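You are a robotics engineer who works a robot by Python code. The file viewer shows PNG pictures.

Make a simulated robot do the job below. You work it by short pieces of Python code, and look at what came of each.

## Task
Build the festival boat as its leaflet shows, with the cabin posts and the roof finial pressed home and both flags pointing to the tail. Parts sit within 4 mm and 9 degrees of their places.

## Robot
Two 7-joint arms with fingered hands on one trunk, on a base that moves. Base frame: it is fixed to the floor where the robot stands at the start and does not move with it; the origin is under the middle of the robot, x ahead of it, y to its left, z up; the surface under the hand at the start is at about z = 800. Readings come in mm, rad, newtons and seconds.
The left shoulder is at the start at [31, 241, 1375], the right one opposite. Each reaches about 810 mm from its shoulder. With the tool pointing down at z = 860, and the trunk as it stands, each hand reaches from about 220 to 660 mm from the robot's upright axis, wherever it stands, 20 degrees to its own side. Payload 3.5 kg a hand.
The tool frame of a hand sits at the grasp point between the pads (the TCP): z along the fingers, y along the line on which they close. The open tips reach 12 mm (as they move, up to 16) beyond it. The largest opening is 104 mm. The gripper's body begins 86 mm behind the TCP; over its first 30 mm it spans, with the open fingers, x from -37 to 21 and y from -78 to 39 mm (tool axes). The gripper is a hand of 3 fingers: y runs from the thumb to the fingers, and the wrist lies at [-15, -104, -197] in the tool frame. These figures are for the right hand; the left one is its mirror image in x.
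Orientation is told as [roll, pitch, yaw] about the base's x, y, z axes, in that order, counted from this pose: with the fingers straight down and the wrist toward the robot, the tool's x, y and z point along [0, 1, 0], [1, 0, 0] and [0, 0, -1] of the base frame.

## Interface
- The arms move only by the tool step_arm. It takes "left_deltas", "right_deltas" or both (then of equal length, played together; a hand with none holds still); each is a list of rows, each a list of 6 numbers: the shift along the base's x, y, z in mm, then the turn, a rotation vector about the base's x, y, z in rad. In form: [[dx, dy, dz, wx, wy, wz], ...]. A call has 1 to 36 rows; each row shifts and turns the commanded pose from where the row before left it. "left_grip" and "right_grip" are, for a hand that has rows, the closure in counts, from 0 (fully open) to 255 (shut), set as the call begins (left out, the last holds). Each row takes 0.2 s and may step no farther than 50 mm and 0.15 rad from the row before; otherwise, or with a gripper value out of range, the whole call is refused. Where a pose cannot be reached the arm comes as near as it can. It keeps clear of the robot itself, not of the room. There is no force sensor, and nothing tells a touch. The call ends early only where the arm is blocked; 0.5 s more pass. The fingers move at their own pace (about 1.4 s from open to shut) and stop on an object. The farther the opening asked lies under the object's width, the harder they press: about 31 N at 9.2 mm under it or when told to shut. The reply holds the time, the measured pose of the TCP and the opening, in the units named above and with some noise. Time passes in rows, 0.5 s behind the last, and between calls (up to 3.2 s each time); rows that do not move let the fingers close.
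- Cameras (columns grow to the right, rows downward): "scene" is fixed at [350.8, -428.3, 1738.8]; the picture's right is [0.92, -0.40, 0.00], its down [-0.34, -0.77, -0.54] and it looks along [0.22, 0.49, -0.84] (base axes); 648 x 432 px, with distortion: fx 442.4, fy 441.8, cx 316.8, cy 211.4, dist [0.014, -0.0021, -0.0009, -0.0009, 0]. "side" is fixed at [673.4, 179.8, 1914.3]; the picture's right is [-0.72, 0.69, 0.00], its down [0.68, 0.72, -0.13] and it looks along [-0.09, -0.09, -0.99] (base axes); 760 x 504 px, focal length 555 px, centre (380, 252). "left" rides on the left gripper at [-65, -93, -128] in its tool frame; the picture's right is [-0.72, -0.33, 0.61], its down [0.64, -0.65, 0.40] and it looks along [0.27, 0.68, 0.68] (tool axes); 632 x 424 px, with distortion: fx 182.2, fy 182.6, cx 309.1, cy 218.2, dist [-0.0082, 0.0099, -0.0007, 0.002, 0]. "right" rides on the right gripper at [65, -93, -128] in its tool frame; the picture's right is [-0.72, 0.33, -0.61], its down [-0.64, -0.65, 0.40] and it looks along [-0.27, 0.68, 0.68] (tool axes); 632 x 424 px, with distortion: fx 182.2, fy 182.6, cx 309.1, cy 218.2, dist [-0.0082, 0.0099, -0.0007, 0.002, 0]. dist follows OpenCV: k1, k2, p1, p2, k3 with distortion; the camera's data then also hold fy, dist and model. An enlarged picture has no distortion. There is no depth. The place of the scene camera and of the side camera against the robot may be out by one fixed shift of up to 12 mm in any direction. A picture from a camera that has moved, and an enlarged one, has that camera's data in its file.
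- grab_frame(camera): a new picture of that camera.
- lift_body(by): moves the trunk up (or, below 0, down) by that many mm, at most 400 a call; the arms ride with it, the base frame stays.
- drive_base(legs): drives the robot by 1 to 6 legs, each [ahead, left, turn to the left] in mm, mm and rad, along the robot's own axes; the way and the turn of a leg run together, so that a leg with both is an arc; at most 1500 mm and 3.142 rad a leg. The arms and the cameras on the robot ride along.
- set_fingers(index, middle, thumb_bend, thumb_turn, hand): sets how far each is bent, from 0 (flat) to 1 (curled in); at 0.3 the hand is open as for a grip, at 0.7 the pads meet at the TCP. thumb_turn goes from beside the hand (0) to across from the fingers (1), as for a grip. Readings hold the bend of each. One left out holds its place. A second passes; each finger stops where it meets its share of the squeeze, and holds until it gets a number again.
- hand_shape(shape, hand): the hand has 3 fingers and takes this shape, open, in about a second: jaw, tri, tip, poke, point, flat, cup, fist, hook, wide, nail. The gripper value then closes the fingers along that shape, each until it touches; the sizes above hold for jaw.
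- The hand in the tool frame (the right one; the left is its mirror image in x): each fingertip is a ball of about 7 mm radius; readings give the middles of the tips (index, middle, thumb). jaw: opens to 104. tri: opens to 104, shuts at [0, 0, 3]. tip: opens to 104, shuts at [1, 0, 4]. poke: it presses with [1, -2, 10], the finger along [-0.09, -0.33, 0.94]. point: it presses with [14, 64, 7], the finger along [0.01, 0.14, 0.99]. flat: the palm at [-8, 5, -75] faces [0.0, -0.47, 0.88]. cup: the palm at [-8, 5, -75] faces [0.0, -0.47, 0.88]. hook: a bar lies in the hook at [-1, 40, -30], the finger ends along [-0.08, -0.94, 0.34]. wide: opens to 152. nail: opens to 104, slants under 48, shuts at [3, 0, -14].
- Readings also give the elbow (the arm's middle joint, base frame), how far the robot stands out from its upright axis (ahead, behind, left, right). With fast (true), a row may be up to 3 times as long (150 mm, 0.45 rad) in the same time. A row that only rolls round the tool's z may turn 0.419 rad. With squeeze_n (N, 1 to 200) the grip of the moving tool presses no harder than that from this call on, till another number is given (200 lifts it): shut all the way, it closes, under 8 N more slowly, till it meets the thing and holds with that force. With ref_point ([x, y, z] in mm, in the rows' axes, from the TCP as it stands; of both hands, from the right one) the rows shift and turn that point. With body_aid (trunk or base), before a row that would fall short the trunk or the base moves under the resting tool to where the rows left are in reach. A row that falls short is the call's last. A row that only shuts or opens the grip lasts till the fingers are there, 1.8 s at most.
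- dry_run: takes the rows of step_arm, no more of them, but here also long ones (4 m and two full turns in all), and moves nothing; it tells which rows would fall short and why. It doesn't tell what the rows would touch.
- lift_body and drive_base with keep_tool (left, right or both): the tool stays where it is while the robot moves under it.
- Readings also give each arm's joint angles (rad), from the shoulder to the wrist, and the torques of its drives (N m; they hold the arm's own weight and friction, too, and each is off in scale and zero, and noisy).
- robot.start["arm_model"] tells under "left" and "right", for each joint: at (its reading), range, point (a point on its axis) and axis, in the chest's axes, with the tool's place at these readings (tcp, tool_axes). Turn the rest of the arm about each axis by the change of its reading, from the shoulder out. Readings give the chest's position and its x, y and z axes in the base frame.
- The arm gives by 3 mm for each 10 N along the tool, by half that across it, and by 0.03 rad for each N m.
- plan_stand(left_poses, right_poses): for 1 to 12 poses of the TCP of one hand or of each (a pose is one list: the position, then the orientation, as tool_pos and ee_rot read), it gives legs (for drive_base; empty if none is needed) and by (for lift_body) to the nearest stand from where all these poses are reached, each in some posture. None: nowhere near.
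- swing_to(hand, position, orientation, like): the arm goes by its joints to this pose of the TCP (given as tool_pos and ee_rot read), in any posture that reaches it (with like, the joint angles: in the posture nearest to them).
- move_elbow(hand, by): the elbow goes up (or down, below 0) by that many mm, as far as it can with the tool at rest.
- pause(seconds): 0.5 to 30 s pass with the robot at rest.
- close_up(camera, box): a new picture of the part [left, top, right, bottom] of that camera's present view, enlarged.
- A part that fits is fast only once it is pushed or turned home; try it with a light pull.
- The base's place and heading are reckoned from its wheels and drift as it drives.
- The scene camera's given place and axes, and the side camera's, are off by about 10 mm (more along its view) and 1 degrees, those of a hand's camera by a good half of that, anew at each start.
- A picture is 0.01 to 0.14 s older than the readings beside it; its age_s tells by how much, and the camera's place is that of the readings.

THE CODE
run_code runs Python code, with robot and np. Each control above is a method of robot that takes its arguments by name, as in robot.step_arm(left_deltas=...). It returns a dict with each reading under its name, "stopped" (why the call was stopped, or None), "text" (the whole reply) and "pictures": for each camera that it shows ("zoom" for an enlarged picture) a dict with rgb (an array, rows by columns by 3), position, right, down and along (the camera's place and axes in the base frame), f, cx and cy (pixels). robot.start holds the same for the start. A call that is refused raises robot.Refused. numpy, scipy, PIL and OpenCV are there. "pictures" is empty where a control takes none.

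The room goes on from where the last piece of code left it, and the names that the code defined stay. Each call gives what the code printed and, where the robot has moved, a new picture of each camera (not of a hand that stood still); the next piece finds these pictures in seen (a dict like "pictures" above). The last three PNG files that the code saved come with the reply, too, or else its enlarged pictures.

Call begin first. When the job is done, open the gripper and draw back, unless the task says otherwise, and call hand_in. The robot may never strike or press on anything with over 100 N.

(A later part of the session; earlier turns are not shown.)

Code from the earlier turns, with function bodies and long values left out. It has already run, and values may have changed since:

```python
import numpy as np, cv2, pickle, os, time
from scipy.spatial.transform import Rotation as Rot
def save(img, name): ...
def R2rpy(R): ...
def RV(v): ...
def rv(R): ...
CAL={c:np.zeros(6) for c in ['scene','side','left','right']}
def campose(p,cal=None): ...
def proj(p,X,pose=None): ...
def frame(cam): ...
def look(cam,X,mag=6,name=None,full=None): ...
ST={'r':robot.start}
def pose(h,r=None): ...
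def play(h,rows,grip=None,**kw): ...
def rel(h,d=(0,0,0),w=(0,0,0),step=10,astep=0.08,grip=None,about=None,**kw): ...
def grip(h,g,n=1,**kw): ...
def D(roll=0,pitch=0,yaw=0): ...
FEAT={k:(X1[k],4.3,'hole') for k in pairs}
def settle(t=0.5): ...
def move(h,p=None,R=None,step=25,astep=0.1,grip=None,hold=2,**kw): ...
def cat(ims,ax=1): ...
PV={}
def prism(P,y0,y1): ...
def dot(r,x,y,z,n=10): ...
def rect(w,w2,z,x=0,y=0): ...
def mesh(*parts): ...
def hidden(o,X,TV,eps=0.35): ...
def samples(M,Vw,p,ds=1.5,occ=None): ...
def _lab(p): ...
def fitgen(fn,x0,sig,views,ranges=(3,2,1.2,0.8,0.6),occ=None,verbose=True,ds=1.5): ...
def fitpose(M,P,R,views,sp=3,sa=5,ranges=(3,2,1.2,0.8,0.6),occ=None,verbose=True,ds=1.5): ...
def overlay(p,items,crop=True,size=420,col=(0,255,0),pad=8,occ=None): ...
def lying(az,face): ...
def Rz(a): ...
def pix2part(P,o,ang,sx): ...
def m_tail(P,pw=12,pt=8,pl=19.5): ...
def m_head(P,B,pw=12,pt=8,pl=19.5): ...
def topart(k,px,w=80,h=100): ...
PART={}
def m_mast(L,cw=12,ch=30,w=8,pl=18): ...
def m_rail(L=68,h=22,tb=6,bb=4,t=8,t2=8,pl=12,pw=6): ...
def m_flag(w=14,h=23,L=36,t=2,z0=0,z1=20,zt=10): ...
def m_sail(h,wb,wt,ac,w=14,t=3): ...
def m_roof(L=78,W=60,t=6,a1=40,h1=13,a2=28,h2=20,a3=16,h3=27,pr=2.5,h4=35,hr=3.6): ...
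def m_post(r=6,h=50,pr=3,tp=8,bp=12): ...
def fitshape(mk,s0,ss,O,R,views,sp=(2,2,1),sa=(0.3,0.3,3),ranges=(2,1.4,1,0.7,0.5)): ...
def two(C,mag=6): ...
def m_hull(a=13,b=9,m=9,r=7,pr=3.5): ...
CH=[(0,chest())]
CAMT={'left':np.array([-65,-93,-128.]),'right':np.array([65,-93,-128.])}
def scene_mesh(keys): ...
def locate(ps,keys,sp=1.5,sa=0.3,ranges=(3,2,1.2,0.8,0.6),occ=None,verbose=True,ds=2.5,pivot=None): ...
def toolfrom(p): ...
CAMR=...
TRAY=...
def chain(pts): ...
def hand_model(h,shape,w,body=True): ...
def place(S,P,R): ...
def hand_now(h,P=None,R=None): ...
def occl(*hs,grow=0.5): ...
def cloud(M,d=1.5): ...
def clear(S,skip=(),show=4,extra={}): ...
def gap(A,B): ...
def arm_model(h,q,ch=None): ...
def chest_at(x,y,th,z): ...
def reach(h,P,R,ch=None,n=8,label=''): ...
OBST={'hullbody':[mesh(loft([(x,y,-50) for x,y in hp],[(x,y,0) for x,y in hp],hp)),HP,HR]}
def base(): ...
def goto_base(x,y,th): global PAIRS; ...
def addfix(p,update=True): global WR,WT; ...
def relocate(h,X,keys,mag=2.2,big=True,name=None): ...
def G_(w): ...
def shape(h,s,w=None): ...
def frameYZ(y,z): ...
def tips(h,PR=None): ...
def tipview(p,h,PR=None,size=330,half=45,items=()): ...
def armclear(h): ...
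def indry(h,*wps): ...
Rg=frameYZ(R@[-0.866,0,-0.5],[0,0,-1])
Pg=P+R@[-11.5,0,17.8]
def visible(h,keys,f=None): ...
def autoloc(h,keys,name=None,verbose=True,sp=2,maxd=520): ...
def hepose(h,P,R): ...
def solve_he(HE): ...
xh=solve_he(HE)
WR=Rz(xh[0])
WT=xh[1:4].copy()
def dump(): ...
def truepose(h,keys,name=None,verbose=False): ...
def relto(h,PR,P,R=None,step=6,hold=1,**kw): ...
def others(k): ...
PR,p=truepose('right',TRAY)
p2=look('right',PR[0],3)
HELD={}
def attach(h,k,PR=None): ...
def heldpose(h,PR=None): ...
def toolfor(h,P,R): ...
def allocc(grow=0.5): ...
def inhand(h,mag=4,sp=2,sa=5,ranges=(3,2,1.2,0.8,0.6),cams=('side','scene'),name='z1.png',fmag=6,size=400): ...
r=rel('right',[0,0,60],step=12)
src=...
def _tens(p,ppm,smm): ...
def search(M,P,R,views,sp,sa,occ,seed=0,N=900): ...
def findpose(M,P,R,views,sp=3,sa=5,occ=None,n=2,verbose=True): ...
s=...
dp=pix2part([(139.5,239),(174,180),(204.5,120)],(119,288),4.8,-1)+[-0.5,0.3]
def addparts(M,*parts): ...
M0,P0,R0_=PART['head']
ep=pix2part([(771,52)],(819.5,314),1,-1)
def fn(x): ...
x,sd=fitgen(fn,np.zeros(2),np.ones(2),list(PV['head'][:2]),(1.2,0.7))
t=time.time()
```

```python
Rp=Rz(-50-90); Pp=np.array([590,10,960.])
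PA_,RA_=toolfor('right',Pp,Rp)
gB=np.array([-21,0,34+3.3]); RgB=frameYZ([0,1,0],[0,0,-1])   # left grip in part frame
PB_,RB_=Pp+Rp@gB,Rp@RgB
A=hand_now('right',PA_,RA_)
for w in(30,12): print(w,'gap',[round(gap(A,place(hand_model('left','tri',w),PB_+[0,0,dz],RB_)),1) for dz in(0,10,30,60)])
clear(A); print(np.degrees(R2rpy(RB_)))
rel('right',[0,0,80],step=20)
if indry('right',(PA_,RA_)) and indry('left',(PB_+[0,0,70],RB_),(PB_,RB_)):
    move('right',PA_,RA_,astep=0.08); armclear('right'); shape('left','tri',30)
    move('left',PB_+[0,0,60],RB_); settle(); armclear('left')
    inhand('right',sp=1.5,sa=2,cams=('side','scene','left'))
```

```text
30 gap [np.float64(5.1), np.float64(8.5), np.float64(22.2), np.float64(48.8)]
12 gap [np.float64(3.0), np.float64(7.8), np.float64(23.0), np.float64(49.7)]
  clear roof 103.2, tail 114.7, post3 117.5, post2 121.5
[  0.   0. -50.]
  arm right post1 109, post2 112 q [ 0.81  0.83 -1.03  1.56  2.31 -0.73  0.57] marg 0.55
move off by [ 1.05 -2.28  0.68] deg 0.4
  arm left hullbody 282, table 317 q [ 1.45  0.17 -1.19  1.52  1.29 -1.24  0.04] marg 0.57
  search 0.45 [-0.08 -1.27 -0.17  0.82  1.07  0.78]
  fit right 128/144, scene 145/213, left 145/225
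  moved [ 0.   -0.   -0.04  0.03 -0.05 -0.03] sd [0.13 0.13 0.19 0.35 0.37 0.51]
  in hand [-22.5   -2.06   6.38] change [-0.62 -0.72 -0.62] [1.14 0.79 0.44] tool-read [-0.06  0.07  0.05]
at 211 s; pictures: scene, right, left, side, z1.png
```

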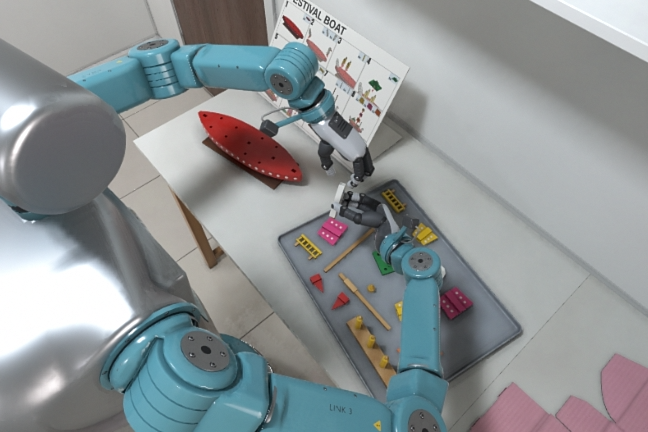

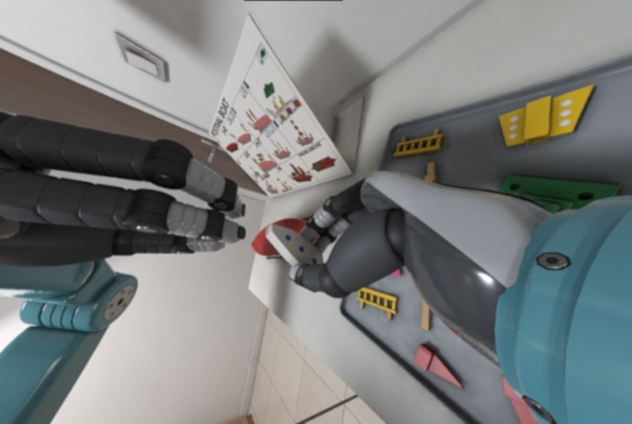

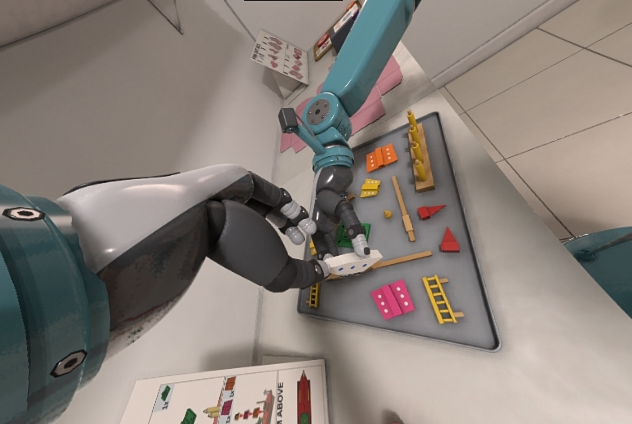

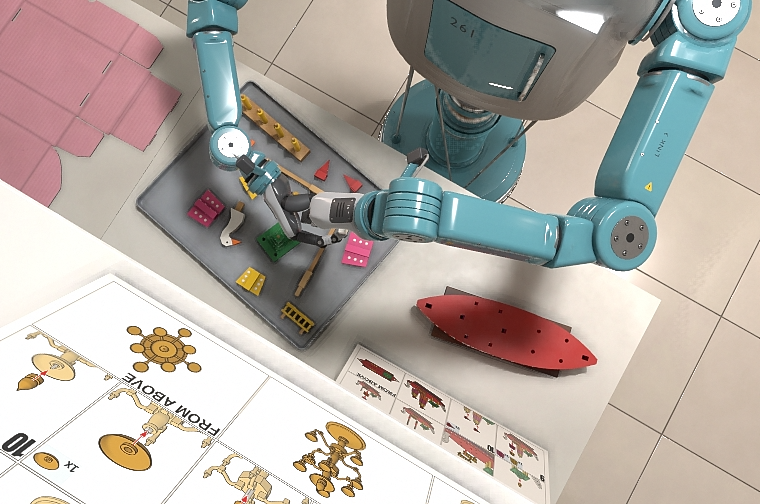

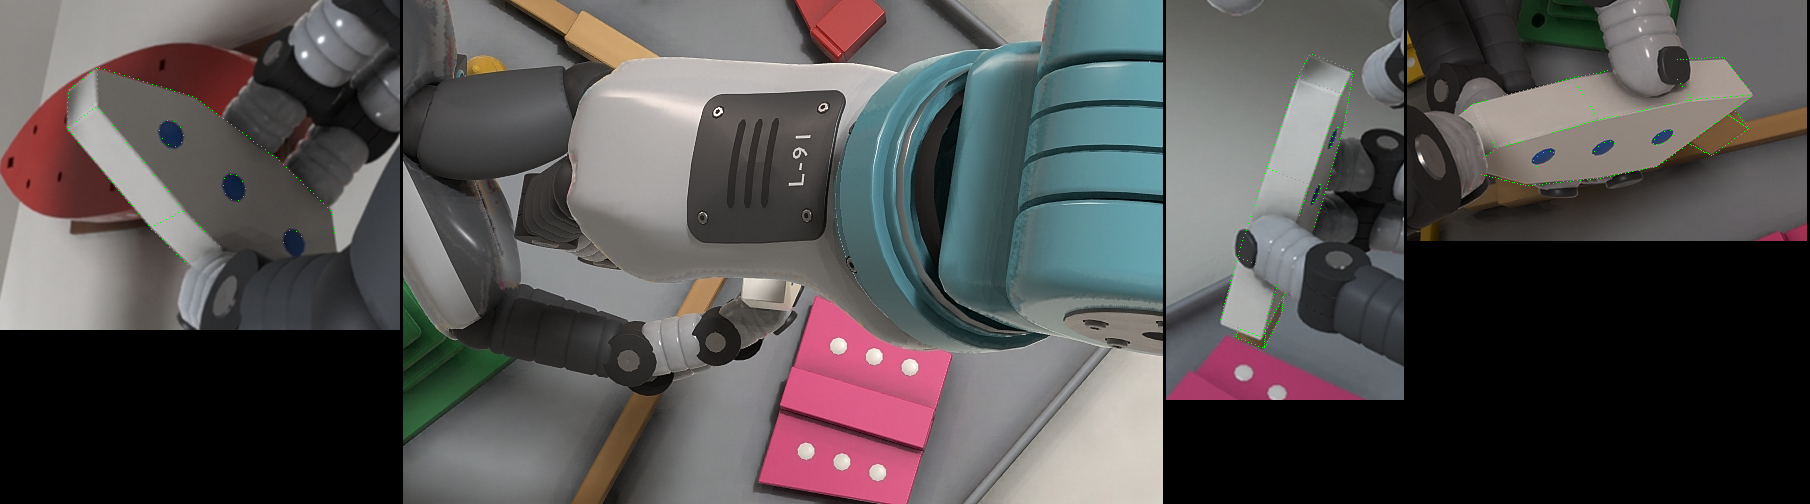

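```python
src=r'''
def seepart(h,k,mag=3.5,sp=1.0,ranges=(2.5,1.5,1,0.7)):
    "tool pose of hand h as found from part k in its own camera"
    M,P,R=PART[k]; p=look(h,P+R@M[0].mean(0),mag); oc=allocc(); locate([p],[k] if isinstance(k,str) else k,sp=sp,sa=0.12,ranges=ranges,occ=oc,verbose=False,ds=1.5)
    return toolfrom(p),p
def overlay(p,items,crop=True,size=420,col=(0,255,0),pad=8,occ=None):
    im=p['rgb']; H,W=im.shape[:2]; U=[np.zeros((0,2))]; A=[]
    for M,P,R in items:
        Vw=M[0]@R.T+P; I,t=samples(M,Vw,p,1.0,occ); E=M[1]; A.append(proj(p,Vw))
        if len(I): U.append(proj(p,Vw[E[I,0]]*(1-t[:,None])+Vw[E[I,1]]*t[:,None]))
    U=np.vstack(U); A=np.clip(np.vstack(A),0,[W,H]); o,Rc=campose(p); ppm=p['f']/abs((items[0][1]-o)@Rc[:,2])
    lo=np.maximum(A.min(0)-pad*ppm,0).astype(int) if crop else np.zeros(2,int); hi=np.minimum(A.max(0)+pad*ppm,[W,H]).astype(int) if crop else np.array([W,H])
    s=size/max(hi-lo); im=cv2.resize(np.ascontiguousarray(im[lo[1]:hi[1],lo[0]:hi[0]]),None,fx=s,fy=s,interpolation=cv2.INTER_CUBIC if s>1 else cv2.INTER_AREA)
    for u in np.round((U-lo+0.5)*s-0.5).astype(int):
        if 0<=u[0]<im.shape[1] and 0<=u[1]<im.shape[0]: im[u[1],u[0]]=col
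    return im
def err(PR,P,R,txt=''):
    e=R.T@(PR[0]-P); a=np.degrees(rv(R.T@PR[1])); print('  ',txt,'err',e,'deg',a); return e,a
'''
open('tb17.py','w').write(src); exec(src)
M,P,R=PART['tail']; PB_,RB_=P+R@(gB+[0,1,0]),R@RgB
PR,p=seepart('left','tail'); err(PR,PB_,RB_)
relto('left',PR,PB_-RB_[:,2]*26,RB_,step=8); PR,p=seepart('left','tail'); err(PR,PB_,RB_)
relto('left',PR,PB_,RB_,step=6); PR,p=seepart('left','tail'); err(PR,PB_,RB_)
print(gap(hand_now('left',*PR),hand_now('right')))
save(cat([tipview(v,'left',PR,size=420,items=[PART['tail']]) for v in [p,look('scene',PB_),look('right',PB_,3)]]),'z1.png')
```

```text
err [  0.49  -0.38 -60.02] deg [-1.    0.6   0.78]
    err [ -0.34  -1.06 -25.9 ] deg [-0.13  0.09 -0.22]
    err [ 0.05 -0.73 -0.15] deg [0.44 0.04 0.21]
4.765487454949092
at 213 s; pictures: scene, left, side, z1.png
```

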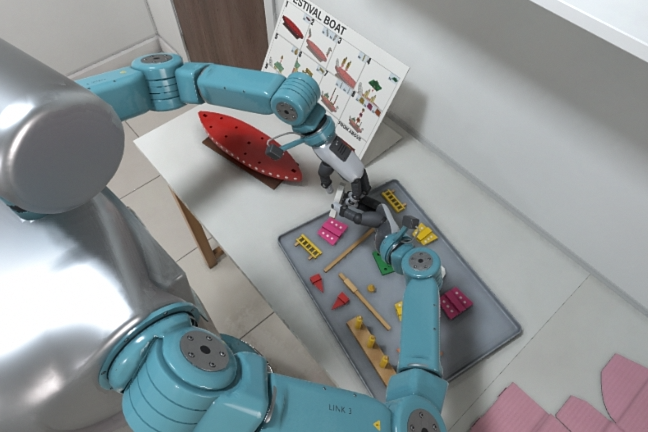

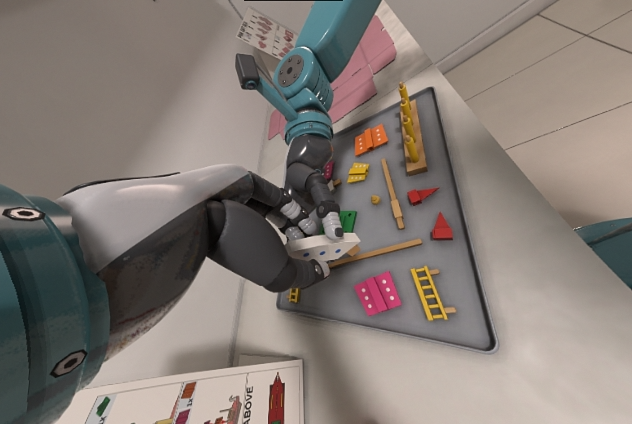

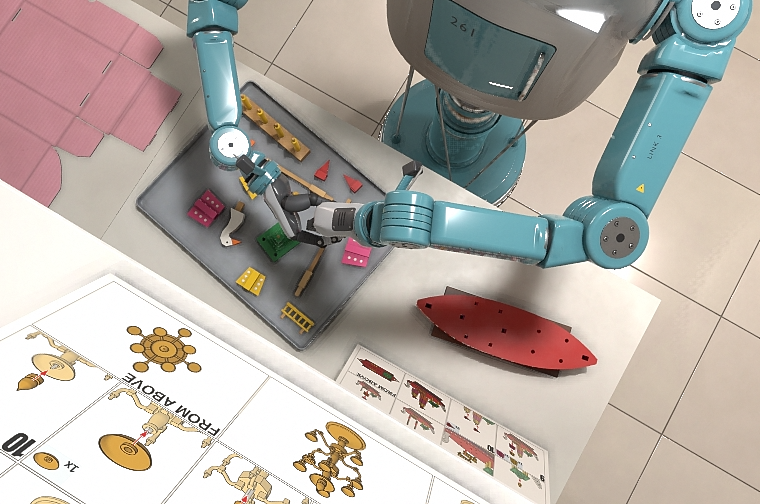

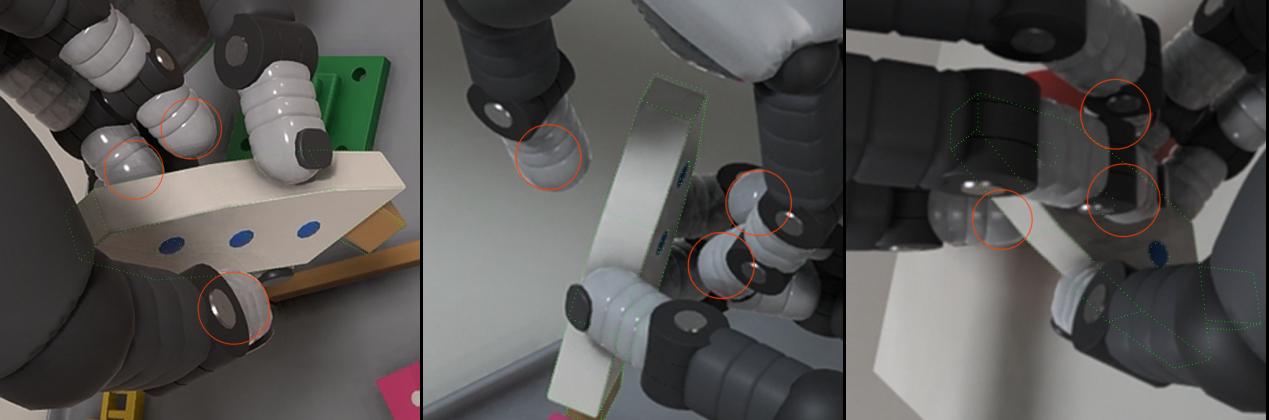

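```python
def rd(h): r=ST['r']; print(' ',h,'w',r[h+'_gripper_width'],r[h+'_fingertips'])
grip('left',255,n=3,squeeze_n=7); rd('left'); attach('left','tail',PR)
w=ST['r']['left_gripper_width']
if 7<w<15:
    grip('right',G_(40)); rd('right'); rd('left'); HELD.pop('right')
    rel('right',-pose('right')[1][:,2]*70,step=10)
    grip('left',255,n=3,squeeze_n=18); settle(); rd('left')
    inhand('left',sp=2,sa=4,cams=('scene','right'),mag=3.5)
```

```text
left w 7.6 [[-10.2, 8.8, 4.4], [8.9, 9.9, 2.6], [-0.4, -12.0, 2.5]]
  right w 39.9 [[9.0, 27.2, 4.5], [-8.3, 26.2, 4.5], [0.0, -28.0, 3.2]]
  left w 7.9 [[-10.2, 8.8, 4.4], [8.9, 9.9, 2.6], [-0.4, -12.0, 2.5]]
  left w 5.9 [[-8.5, 9.3, 5.1], [10.5, 8.9, 3.6], [-1.3, -11.8, 3.0]]
  search 0.42 [-1.91  0.65  0.85  4.4  -0.22  0.66]
  fit left 130/209, scene 161/221, right 90/116
  moved [-0.01  0.   -0.02 -0.08  0.01 -0.09] sd [0.14 0.12 0.19 0.32 0.36 0.5 ]
  in hand [-19.21  -2.32  39.13] change [ 1.87 -2.42  1.7 ] [ 3.2   3.08 -0.83] tool-read [-1.46 -0.68  1.74]
at 220 s; pictures: scene, right, left, side, z1.png
```

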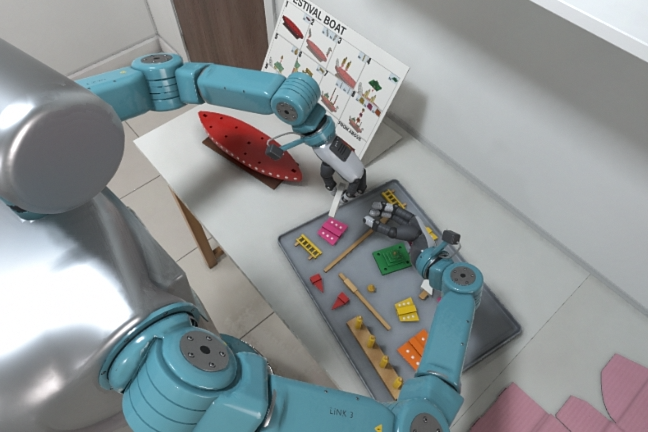

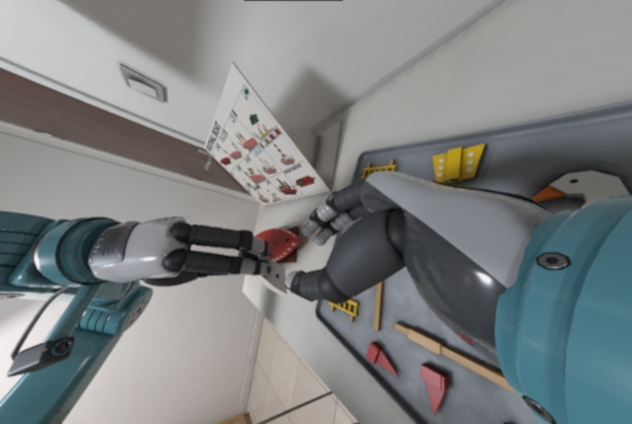

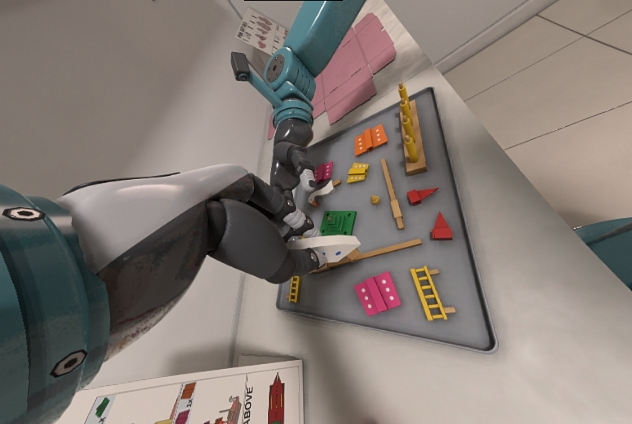

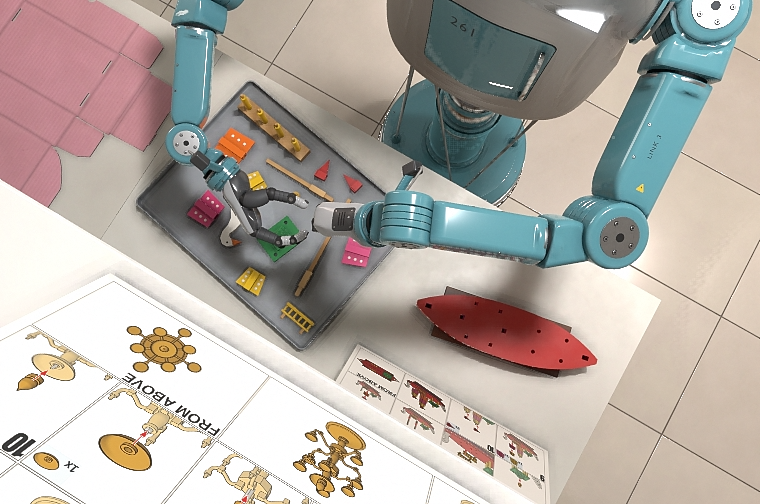

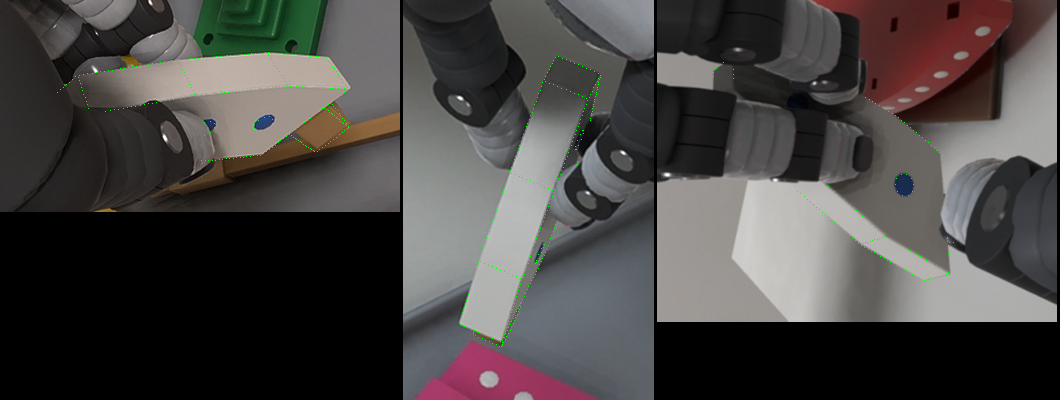

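```python
src=r'''
BUILT=['hull']
def hullframe(x,y=0,z=0): M,P,R=PART['hull']; return P+R@np.array([x,y,z],float),R
def refit_hull(name=None,sp=1.5):
    M,P,R=PART['hull']; vs=[look(c,P,3.2) for c in('side','scene')]; oc=allocc(3)
    P2,R2=fitpose(M,P,R,vs,(sp,sp,0.05),(0.02,0.02,0.7*sp),(2.5,1.5,1,0.6) if sp>1 else (1,0.6),oc,verbose=False,ds=1.0)
    dR=R2@R.T; print('  hull moved',R.T@(P2-P),'deg %.2f'%np.degrees(rv(dR))[2])
    for k in BUILT: PART[k]=[PART[k][0],P2+dR@(PART[k][1]-P),dR@PART[k][2]]
    OBST['hullbody'][1:]=[P2,R2]
    if name: save(cat([overlay(v,[PART[k] for k in BUILT],size=640,occ=oc,pad=25) for v in vs]),name)
def pocc(k,r=2.5):
    M,P,R=PART[k]; X=cloud(M).data; X=X[np.unique(np.round(X/4),axis=0,return_index=True)[1]]; return [(x,r) for x in X@R.T+P]
def meas(h,focus,mag=3.5,cams=('side','scene'),ref=None,wide=True,full=False,name=None,sp=1.5,sa=2,size=380,verbose=False,aim=None):
    "pose of the held part near the boat; the own camera is located on the boat"
    k=HELD[h][0]; M=PART[k][0]; P,R=heldpose(h); PART[k]=[M,P,R]; C=P+R@np.asarray(focus,float); oc=allocc(); ref=ref or BUILT
    f=frame(h); own=look(h,C,mag,full=f); ps=[own]
    if wide: ps.append(look(h,hullframe(0)[0] if aim is None else aim,1.8,full=f))
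    locate(ps,ref,sp=0.7,sa=0.1,ranges=(2.5,1.5,1,0.6),occ=oc+pocc(k),verbose=verbose,ds=1.2)
    P,R=heldpose(h,toolfrom(own)); vs=[]
    for c in cams:
        v=look(c,C,6)
        if c in('left','right'): locate([v,look(c,hullframe(0)[0],2.5)],ref,sp=0.7,sa=0.1,ranges=(2.5,1.5,1,0.6),occ=oc+pocc(k),verbose=verbose,ds=1.2)
        vs.append(v)
    oc2=oc+sum([pocc(b,2.2) for b in BUILT if b!='hull'],[])
    Mv=M
    if full: P,R=findpose(Mv,P,R,[own]+vs,sp,sa,oc2)
    P,R=fitpose(Mv,P,R,[own]+vs,sp,sa,(1.5,1,0.6),oc2,verbose=verbose,ds=1.0)
    PART[k]=[M,P,R]; PR=toolfrom(own); old=HELD[h]; attach(h,k,PR); MS['slip']=(R.T@PR[1]@(HELD[h][1]-old[1]),np.degrees(R.T@PR[1]@rv(HELD[h][2]@old[2].T))); MS['PR']=PR; MS['views']=[own]+vs; MS['oc']=oc2
    if name: showmeas(k,name,size)
    return P,R
MS={}
def showmeas(k,name='z1.png',size=380,pad=14,extra=('hull',)):
    ims=[]
    for v in MS['views']:
        q=dict(v); q['rgb']=v['rgb']; ims.append(overlay(q,[PART[k]],size=size,occ=MS['oc'],pad=pad))
    save(cat(ims),name)
def perr(k,tip,T,RT,txt='',roundpart=False):
    "error of the part's point tip against the point T, in the axes RT"
    M,P,R=PART[k]; e=RT.T@(P+R@np.asarray(tip,float)-T); a=np.degrees(rv(RT.T@R))
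    if roundpart: a=np.degrees(np.cross([0,0,1],RT.T@R[:,2]))
    print('  %s tip'%txt,e,'deg',a,'| slip',*MS.get('slip',())); return e,a
def correct(h,tip,e,a,RT,dz=0,gain=1.0,step=3,hold=2):
    "takes out the sideways and angular error about the tip, and shifts by dz"
    M,P,R=PART[HELD[h][0]]; C=P+R@np.asarray(tip,float); Q=RV(-RT@np.radians(a)*gain); T=MS['PR'][0]
    d=Q@(T-C)+C-T+RT@np.array([-e[0]*gain,-e[1]*gain,dz]); w=rv(Q); n=max(1,int(np.ceil(max(np.linalg.norm(d)/step,np.linalg.norm(w)/0.03))))
    return play(h,[list(np.r_[WR.T@d,WR.T@w]/n)]*n+[[0]*6]*hold)
'''
open('tb18.py','w').write(src); exec(src)
TRAY.remove('tail')
move('right',[700,-300,1000],D(0,0,40),astep=0.08)
T,RT=hullframe(-155); Pt,Rt=toolfor('left',T+[0,0,19.5+15],RT); print(Pt,np.degrees(R2rpy(Rt)))
mid=np.array([500,300,1010.])
if indry('left',(mid,D(0,0,0)),(Pt+[0,0,50],Rt),(Pt-[0,0,35],Rt)):
    move('left',mid,D(0,0,0)); move('left',Pt+[0,0,50],Rt); move('left',Pt,Rt,step=10); settle(); armclear('left')
    refit_hull(sp=1)
    meas('left',[-5,0,5],full=True,name='z1.png',verbose=True); e,a=perr('tail',[0,0,-19.5],T,RT)
```

```text
[427.05 513.55 922.8 ] [-3.02 -2.76 27.14]
  arm left hullbody 237, table 266 q [ 0.87  1.44 -1.09  1.86  0.91 -0.71  0.84] marg 0.65
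  hull moved [ 0.09 -0.05  0.  ] deg 0.02
  fit left 58/58, left 195/195
  cam corr [ 0.04 -0.23  0.55 -0.03 -0.04 -0.02] sd [0.32 0.36 0.34 0.08 0.08 0.06]
  search 0.46 [-0.8  -0.58  0.86 -1.22 -2.57 -3.96]
  fit left 202/271, side 185/280, scene 243/342
  moved [ 0.01  0.03 -0.04  0.01 -0.05 -0.14] sd [0.09 0.16 0.21 0.34 0.26 0.42]
   tip [ 2.98 -0.55 17.37] deg [ 1.89 -2.82 -4.38] | slip [ 1.29 -1.23  1.4 ] [ 1.84 -2.51 -4.67]
at 232 s; pictures: scene, right, left, side, z1.png
```

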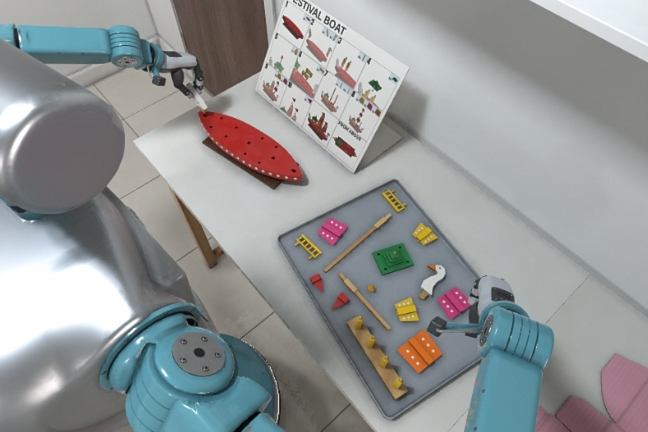

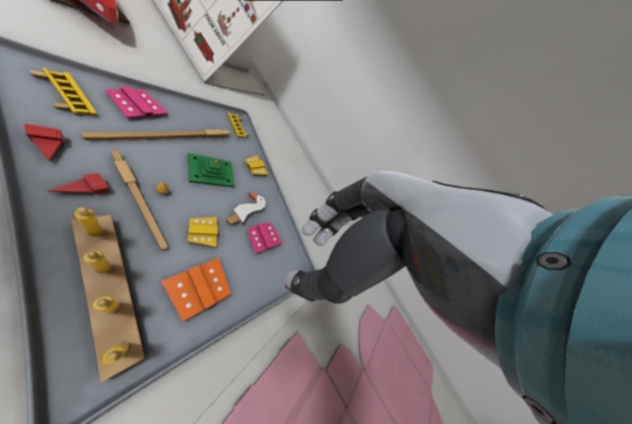

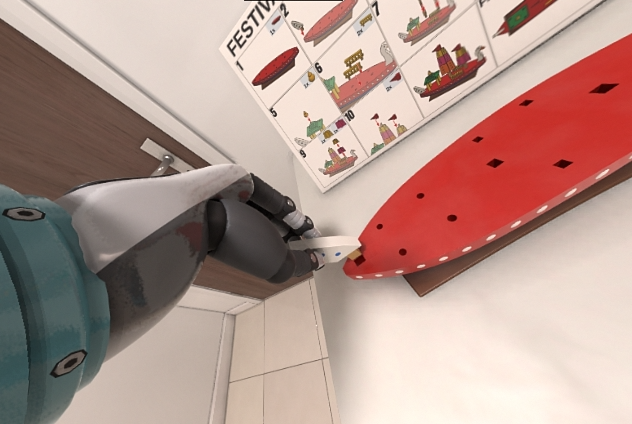

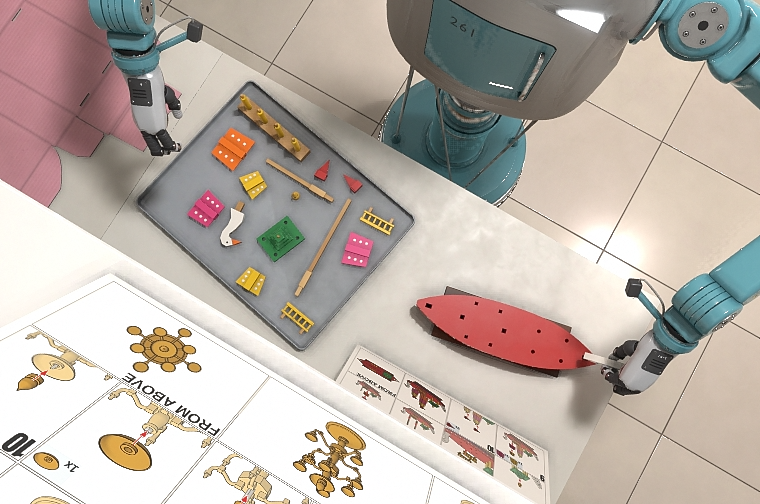

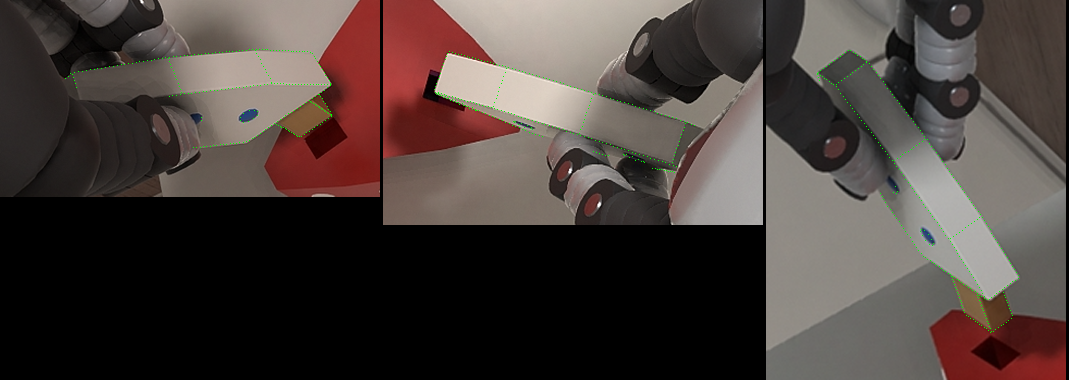

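```python
rd('left'); tip=[0,0,-19.5]
for i in range(3):
    correct('left',tip,e,a,RT,dz=8-e[2]); rd('left')
    meas('left',[-5,0,5]); e,a=perr('tail',tip,T,RT)
settle(3); rd('left'); meas('left',[-5,0,5],name='z1.png'); e,a=perr('tail',tip,T,RT)
```

```text
left w 6.2 [[-8.4, 8.5, 3.8], [10.2, 9.9, 3.1], [0.7, -12.6, 2.8]]
  left w 6.3 [[-8.4, 8.5, 3.8], [10.2, 9.9, 3.1], [0.7, -12.6, 2.8]]
   tip [-1.29  0.12  7.43] deg [-0.07  0.25  0.01] | slip [-0.3   0.74 -1.43] [-0.23  0.08  0.13]
  left w 6.3 [[-8.4, 8.5, 3.8], [10.2, 9.9, 3.1], [0.7, -12.6, 2.8]]
   tip [-0.83  0.66  7.85] deg [ 0.01  0.42 -0.04] | slip [0.04 0.03 0.  ] [ 0.34  0.11 -0.04]
  left w 6.3 [[-8.4, 8.5, 3.8], [10.2, 9.9, 3.1], [0.7, -12.6, 2.8]]
   tip [ 1.32 -0.24  7.75] deg [-0.1  -0.48 -0.09] | slip [ 0.05 -0.31  0.53] [-0.11 -0.   -0.03]
  left w 6.3 [[-8.4, 8.5, 3.8], [10.2, 9.9, 3.1], [0.7, -12.6, 2.8]]
   tip [ 1.09 -0.2   7.71] deg [-0.06 -0.41 -0.11] | slip [ 0.01  0.03 -0.04] [ 0.04  0.03 -0.03]
at 238 s; pictures: scene, left, side, z1.png
```

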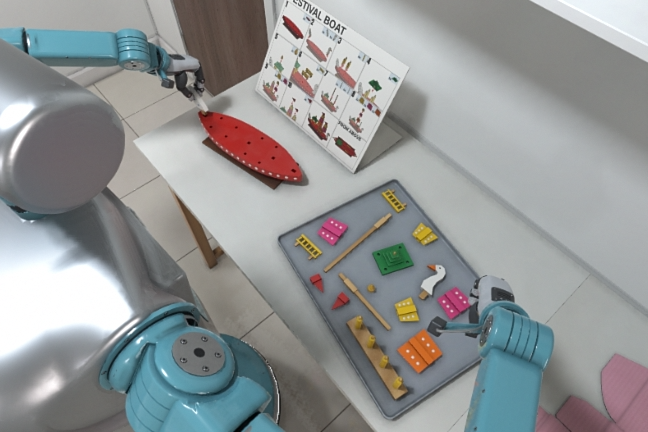

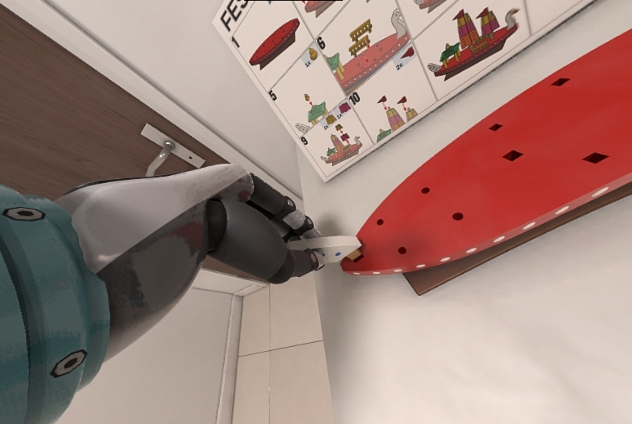

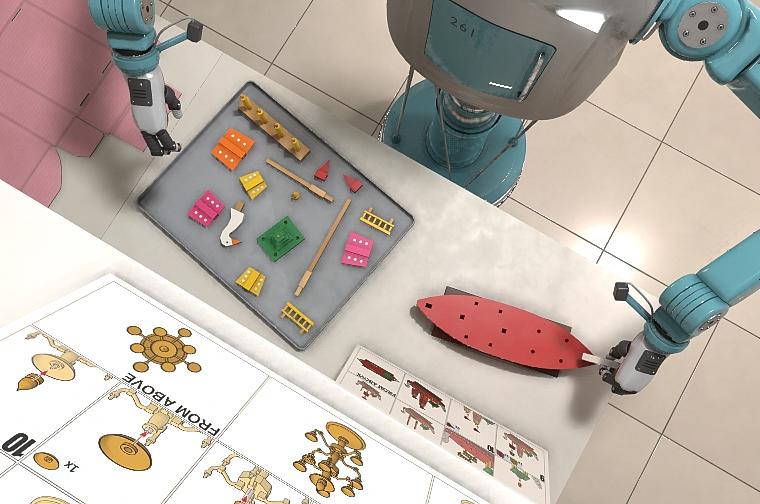

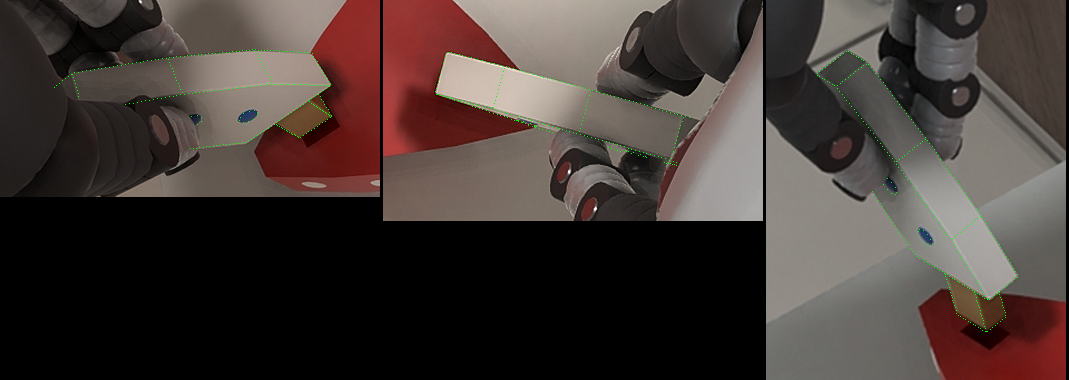

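```python
src=r'''
def align(h,tip,T,RT,z,focus,tol=0.45,atol=0.9,n=8,roundpart=False,ztol=1.0,**kw):
    k=HELD[h][0]
    for i in range(n+1):
        e,a=perr(k,tip,T,RT,str(i),roundpart)
        if np.abs(e[:2]).max()<tol and np.abs(a).max()<atol and abs(e[2]-z)<ztol: return True
        if i==n: break
        big=np.abs(a).max()>=atol; dz=z-e[2]
        if dz<-2 and (np.abs(e[:2]).max()>3 or np.abs(a).max()>3): dz=min(0,dz+4)
        correct(h,tip,e,a*big,RT,dz=dz,gain=1.0 if big or np.abs(e[:2]).max()>2 else 0.75); meas(h,focus,**kw)
    return False
def down(h,tip,T,RT,dz,focus,gain=0.5,roundpart=False,step=1.5,**kw):
    k=HELD[h][0]; M,P,R=PART[k]; e=RT.T@(P+R@np.asarray(tip,float)-T); z0=e[2]
    correct(h,tip,e,np.zeros(3),RT,dz=-dz,gain=gain,step=step); meas(h,focus,**kw); e,a=perr(k,tip,T,RT,'down %.1f of %.1f'%(z0-(RT.T@(PART[k][1]+PART[k][2]@np.asarray(tip,float)-T))[2],dz),roundpart); return e,a
'''
open('tb19.py','w').write(src); exec(src)
foc=[-5,0,5]
if align('left',tip,T,RT,1.8,foc):
    e,a=down('left',tip,T,RT,4.5,foc)
showmeas('tail')
```

```text
0 tip [ 1.09 -0.2   7.71] deg [-0.06 -0.41 -0.11] | slip [ 0.01  0.03 -0.04] [ 0.04  0.03 -0.03]
  1 tip [-0.24 -0.04  2.26] deg [-0.06 -0.36  0.03] | slip [ 0.06 -0.12  0.14] [-0.06 -0.07  0.24]
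  down 3.0 of 4.5 tip [ 0.42 -0.68 -0.7 ] deg [-0.43 -0.32 -0.19] | slip [-0.43 -0.19  0.16] [-0.42  0.06 -0.33]
at 240 s; pictures: scene, left, side, z1.png
```

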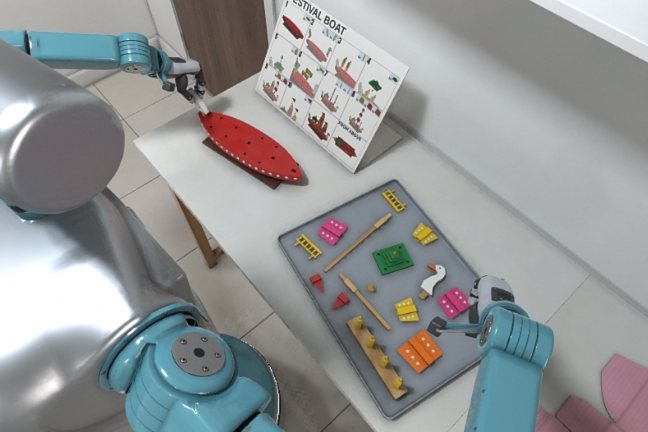

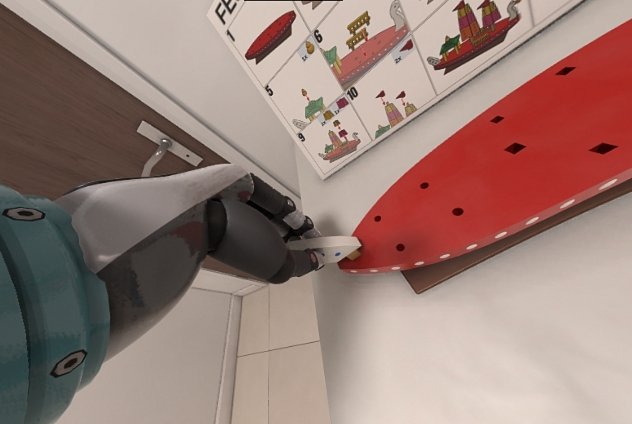

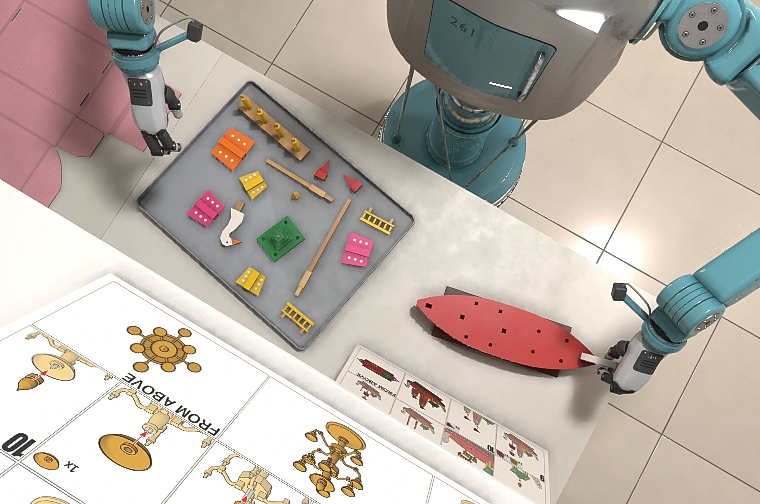

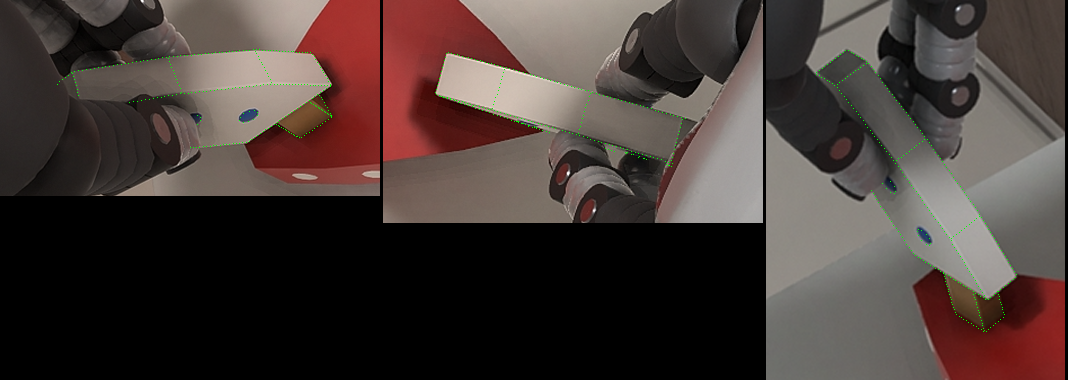

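```python
s=open('tb6.py').read().replace("    if occ is not None:\n        d=X-o","    if 'hull' in globals().get('PART',{}): m&=~((X[:,2]<PART['hull'][1][2]-0.6)&(X[:,1]>170))\n    if occ is not None:\n        d=X-o"); open('tb6.py','w').write(s); exec(s); exec(open('tb17.py').read())
e,a=down('left',tip,T,RT,1.5,foc,gain=1.0)
for i in range(5):
    z0=e[2]
    if z0<-18.8: break
    dz=min(3 if z0>-3 else 5,z0+19.5); e,a=down('left',tip,T,RT,dz,foc)
    if z0-e[2]<0.35*dz or np.abs(a).max()>2.5: break
showmeas('tail')
```

```text
down 3.4 of 1.5 tip [-0.26  0.1  -4.14] deg [-0.33  0.45 -0.32] | slip [-0.31  0.21 -0.67] [ 0.27  0.93 -0.05]
Traceback (most recent call last):
  File "code38", line 7, in <module>
    dz=min(3 if z0>-3 else 5,z0+19.5); e,a=down('left',tip,T,RT,dz,foc)
                                           ~~~~^^^^^^^^^^^^^^^^^^^^^^^^
ValueError: need at least one array to concatenate
at 243 s; pictures: scene, left, side, 506_zoom.png, 509_zoom.png, 510_zoom.png
```

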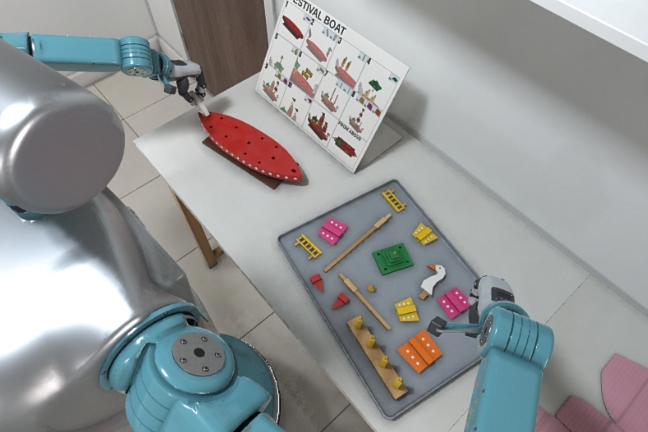

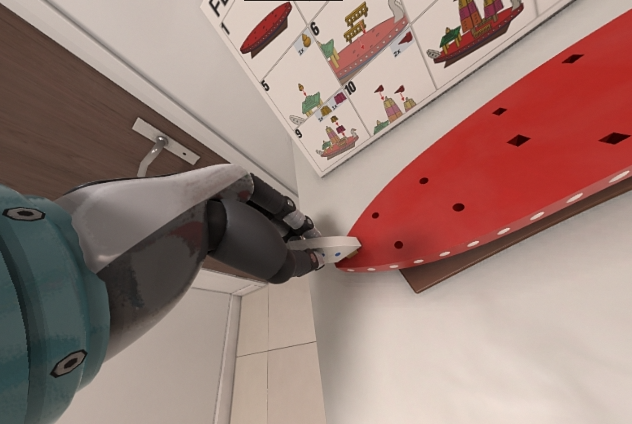

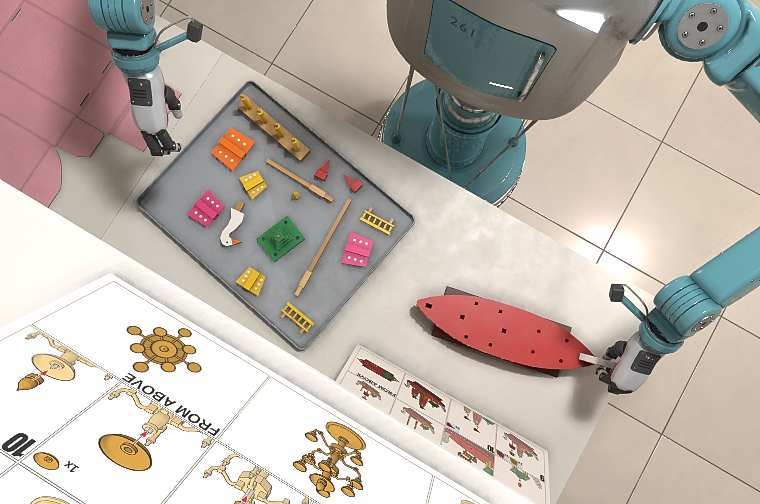

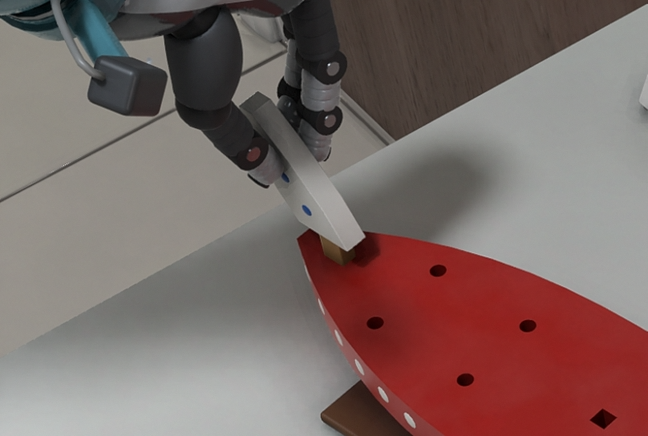

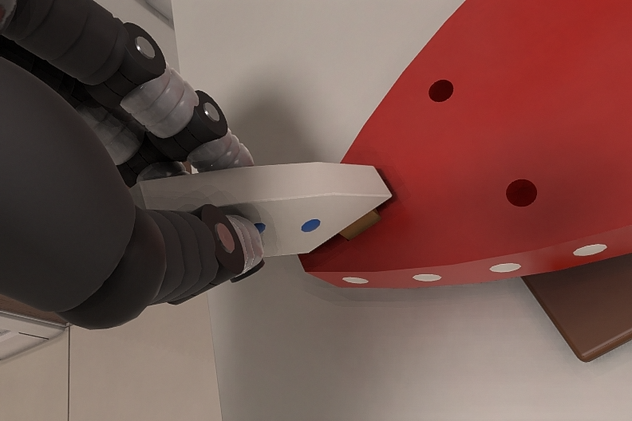

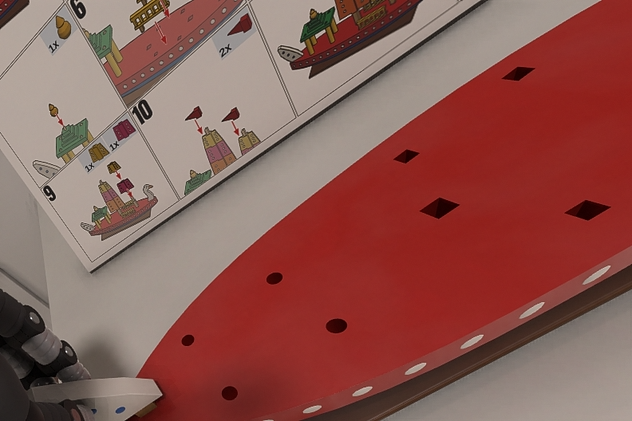

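```python
s=open('tb6.py').read().replace("if 'hull' in globals().get('PART',{}): m&=","if any(M is v[0] for k,v in globals().get('PART',{}).items() if k!='hull'): m&="); open('tb6.py','w').write(s); exec(s); exec(open('tb17.py').read())
meas('left',foc); e,a=perr('tail',tip,T,RT)
for i in range(5):
    z0=e[2]
    if z0<-19.1: break
    dz=min(5,z0+19.5+0.5); e,a=down('left',tip,T,RT,dz,foc)
    if z0-e[2]<0.35*dz or np.abs(a).max()>2.5: break
refit_hull(sp=1); showmeas('tail')
```

```text
tip [ -0.88   0.21 -10.08] deg [-0.5   0.65  0.25] | slip [-0.21 -0.39  0.7 ] [-0.33  0.2   0.56]
  down 4.0 of 5.0 tip [ -1.28   0.06 -14.1 ] deg [-0.55  0.71  0.52] | slip [ 0.05  0.13 -0.1 ] [-0.04 -0.02  0.29]
  down 4.3 of 5.0 tip [ -1.51  -0.12 -18.37] deg [-0.45  0.94 -0.02] | slip [-0.21 -0.11  0.01] [ 0.27  0.17 -0.51]
  down 0.7 of 1.6 tip [ -1.66  -0.1  -19.06] deg [-0.23  0.59 -0.15] | slip [-0.18  0.17  0.1 ] [ 0.05 -0.4  -0.21]
  down 0.1 of 0.9 tip [ -1.52   0.02 -19.11] deg [-0.01  0.2  -0.44] | slip [ 0.26 -0.07  0.21] [ 0.21 -0.4  -0.34]
  hull moved [ 0.07 -0.    0.  ] deg -0.00
at 247 s; pictures: scene, left, side, z1.png
```

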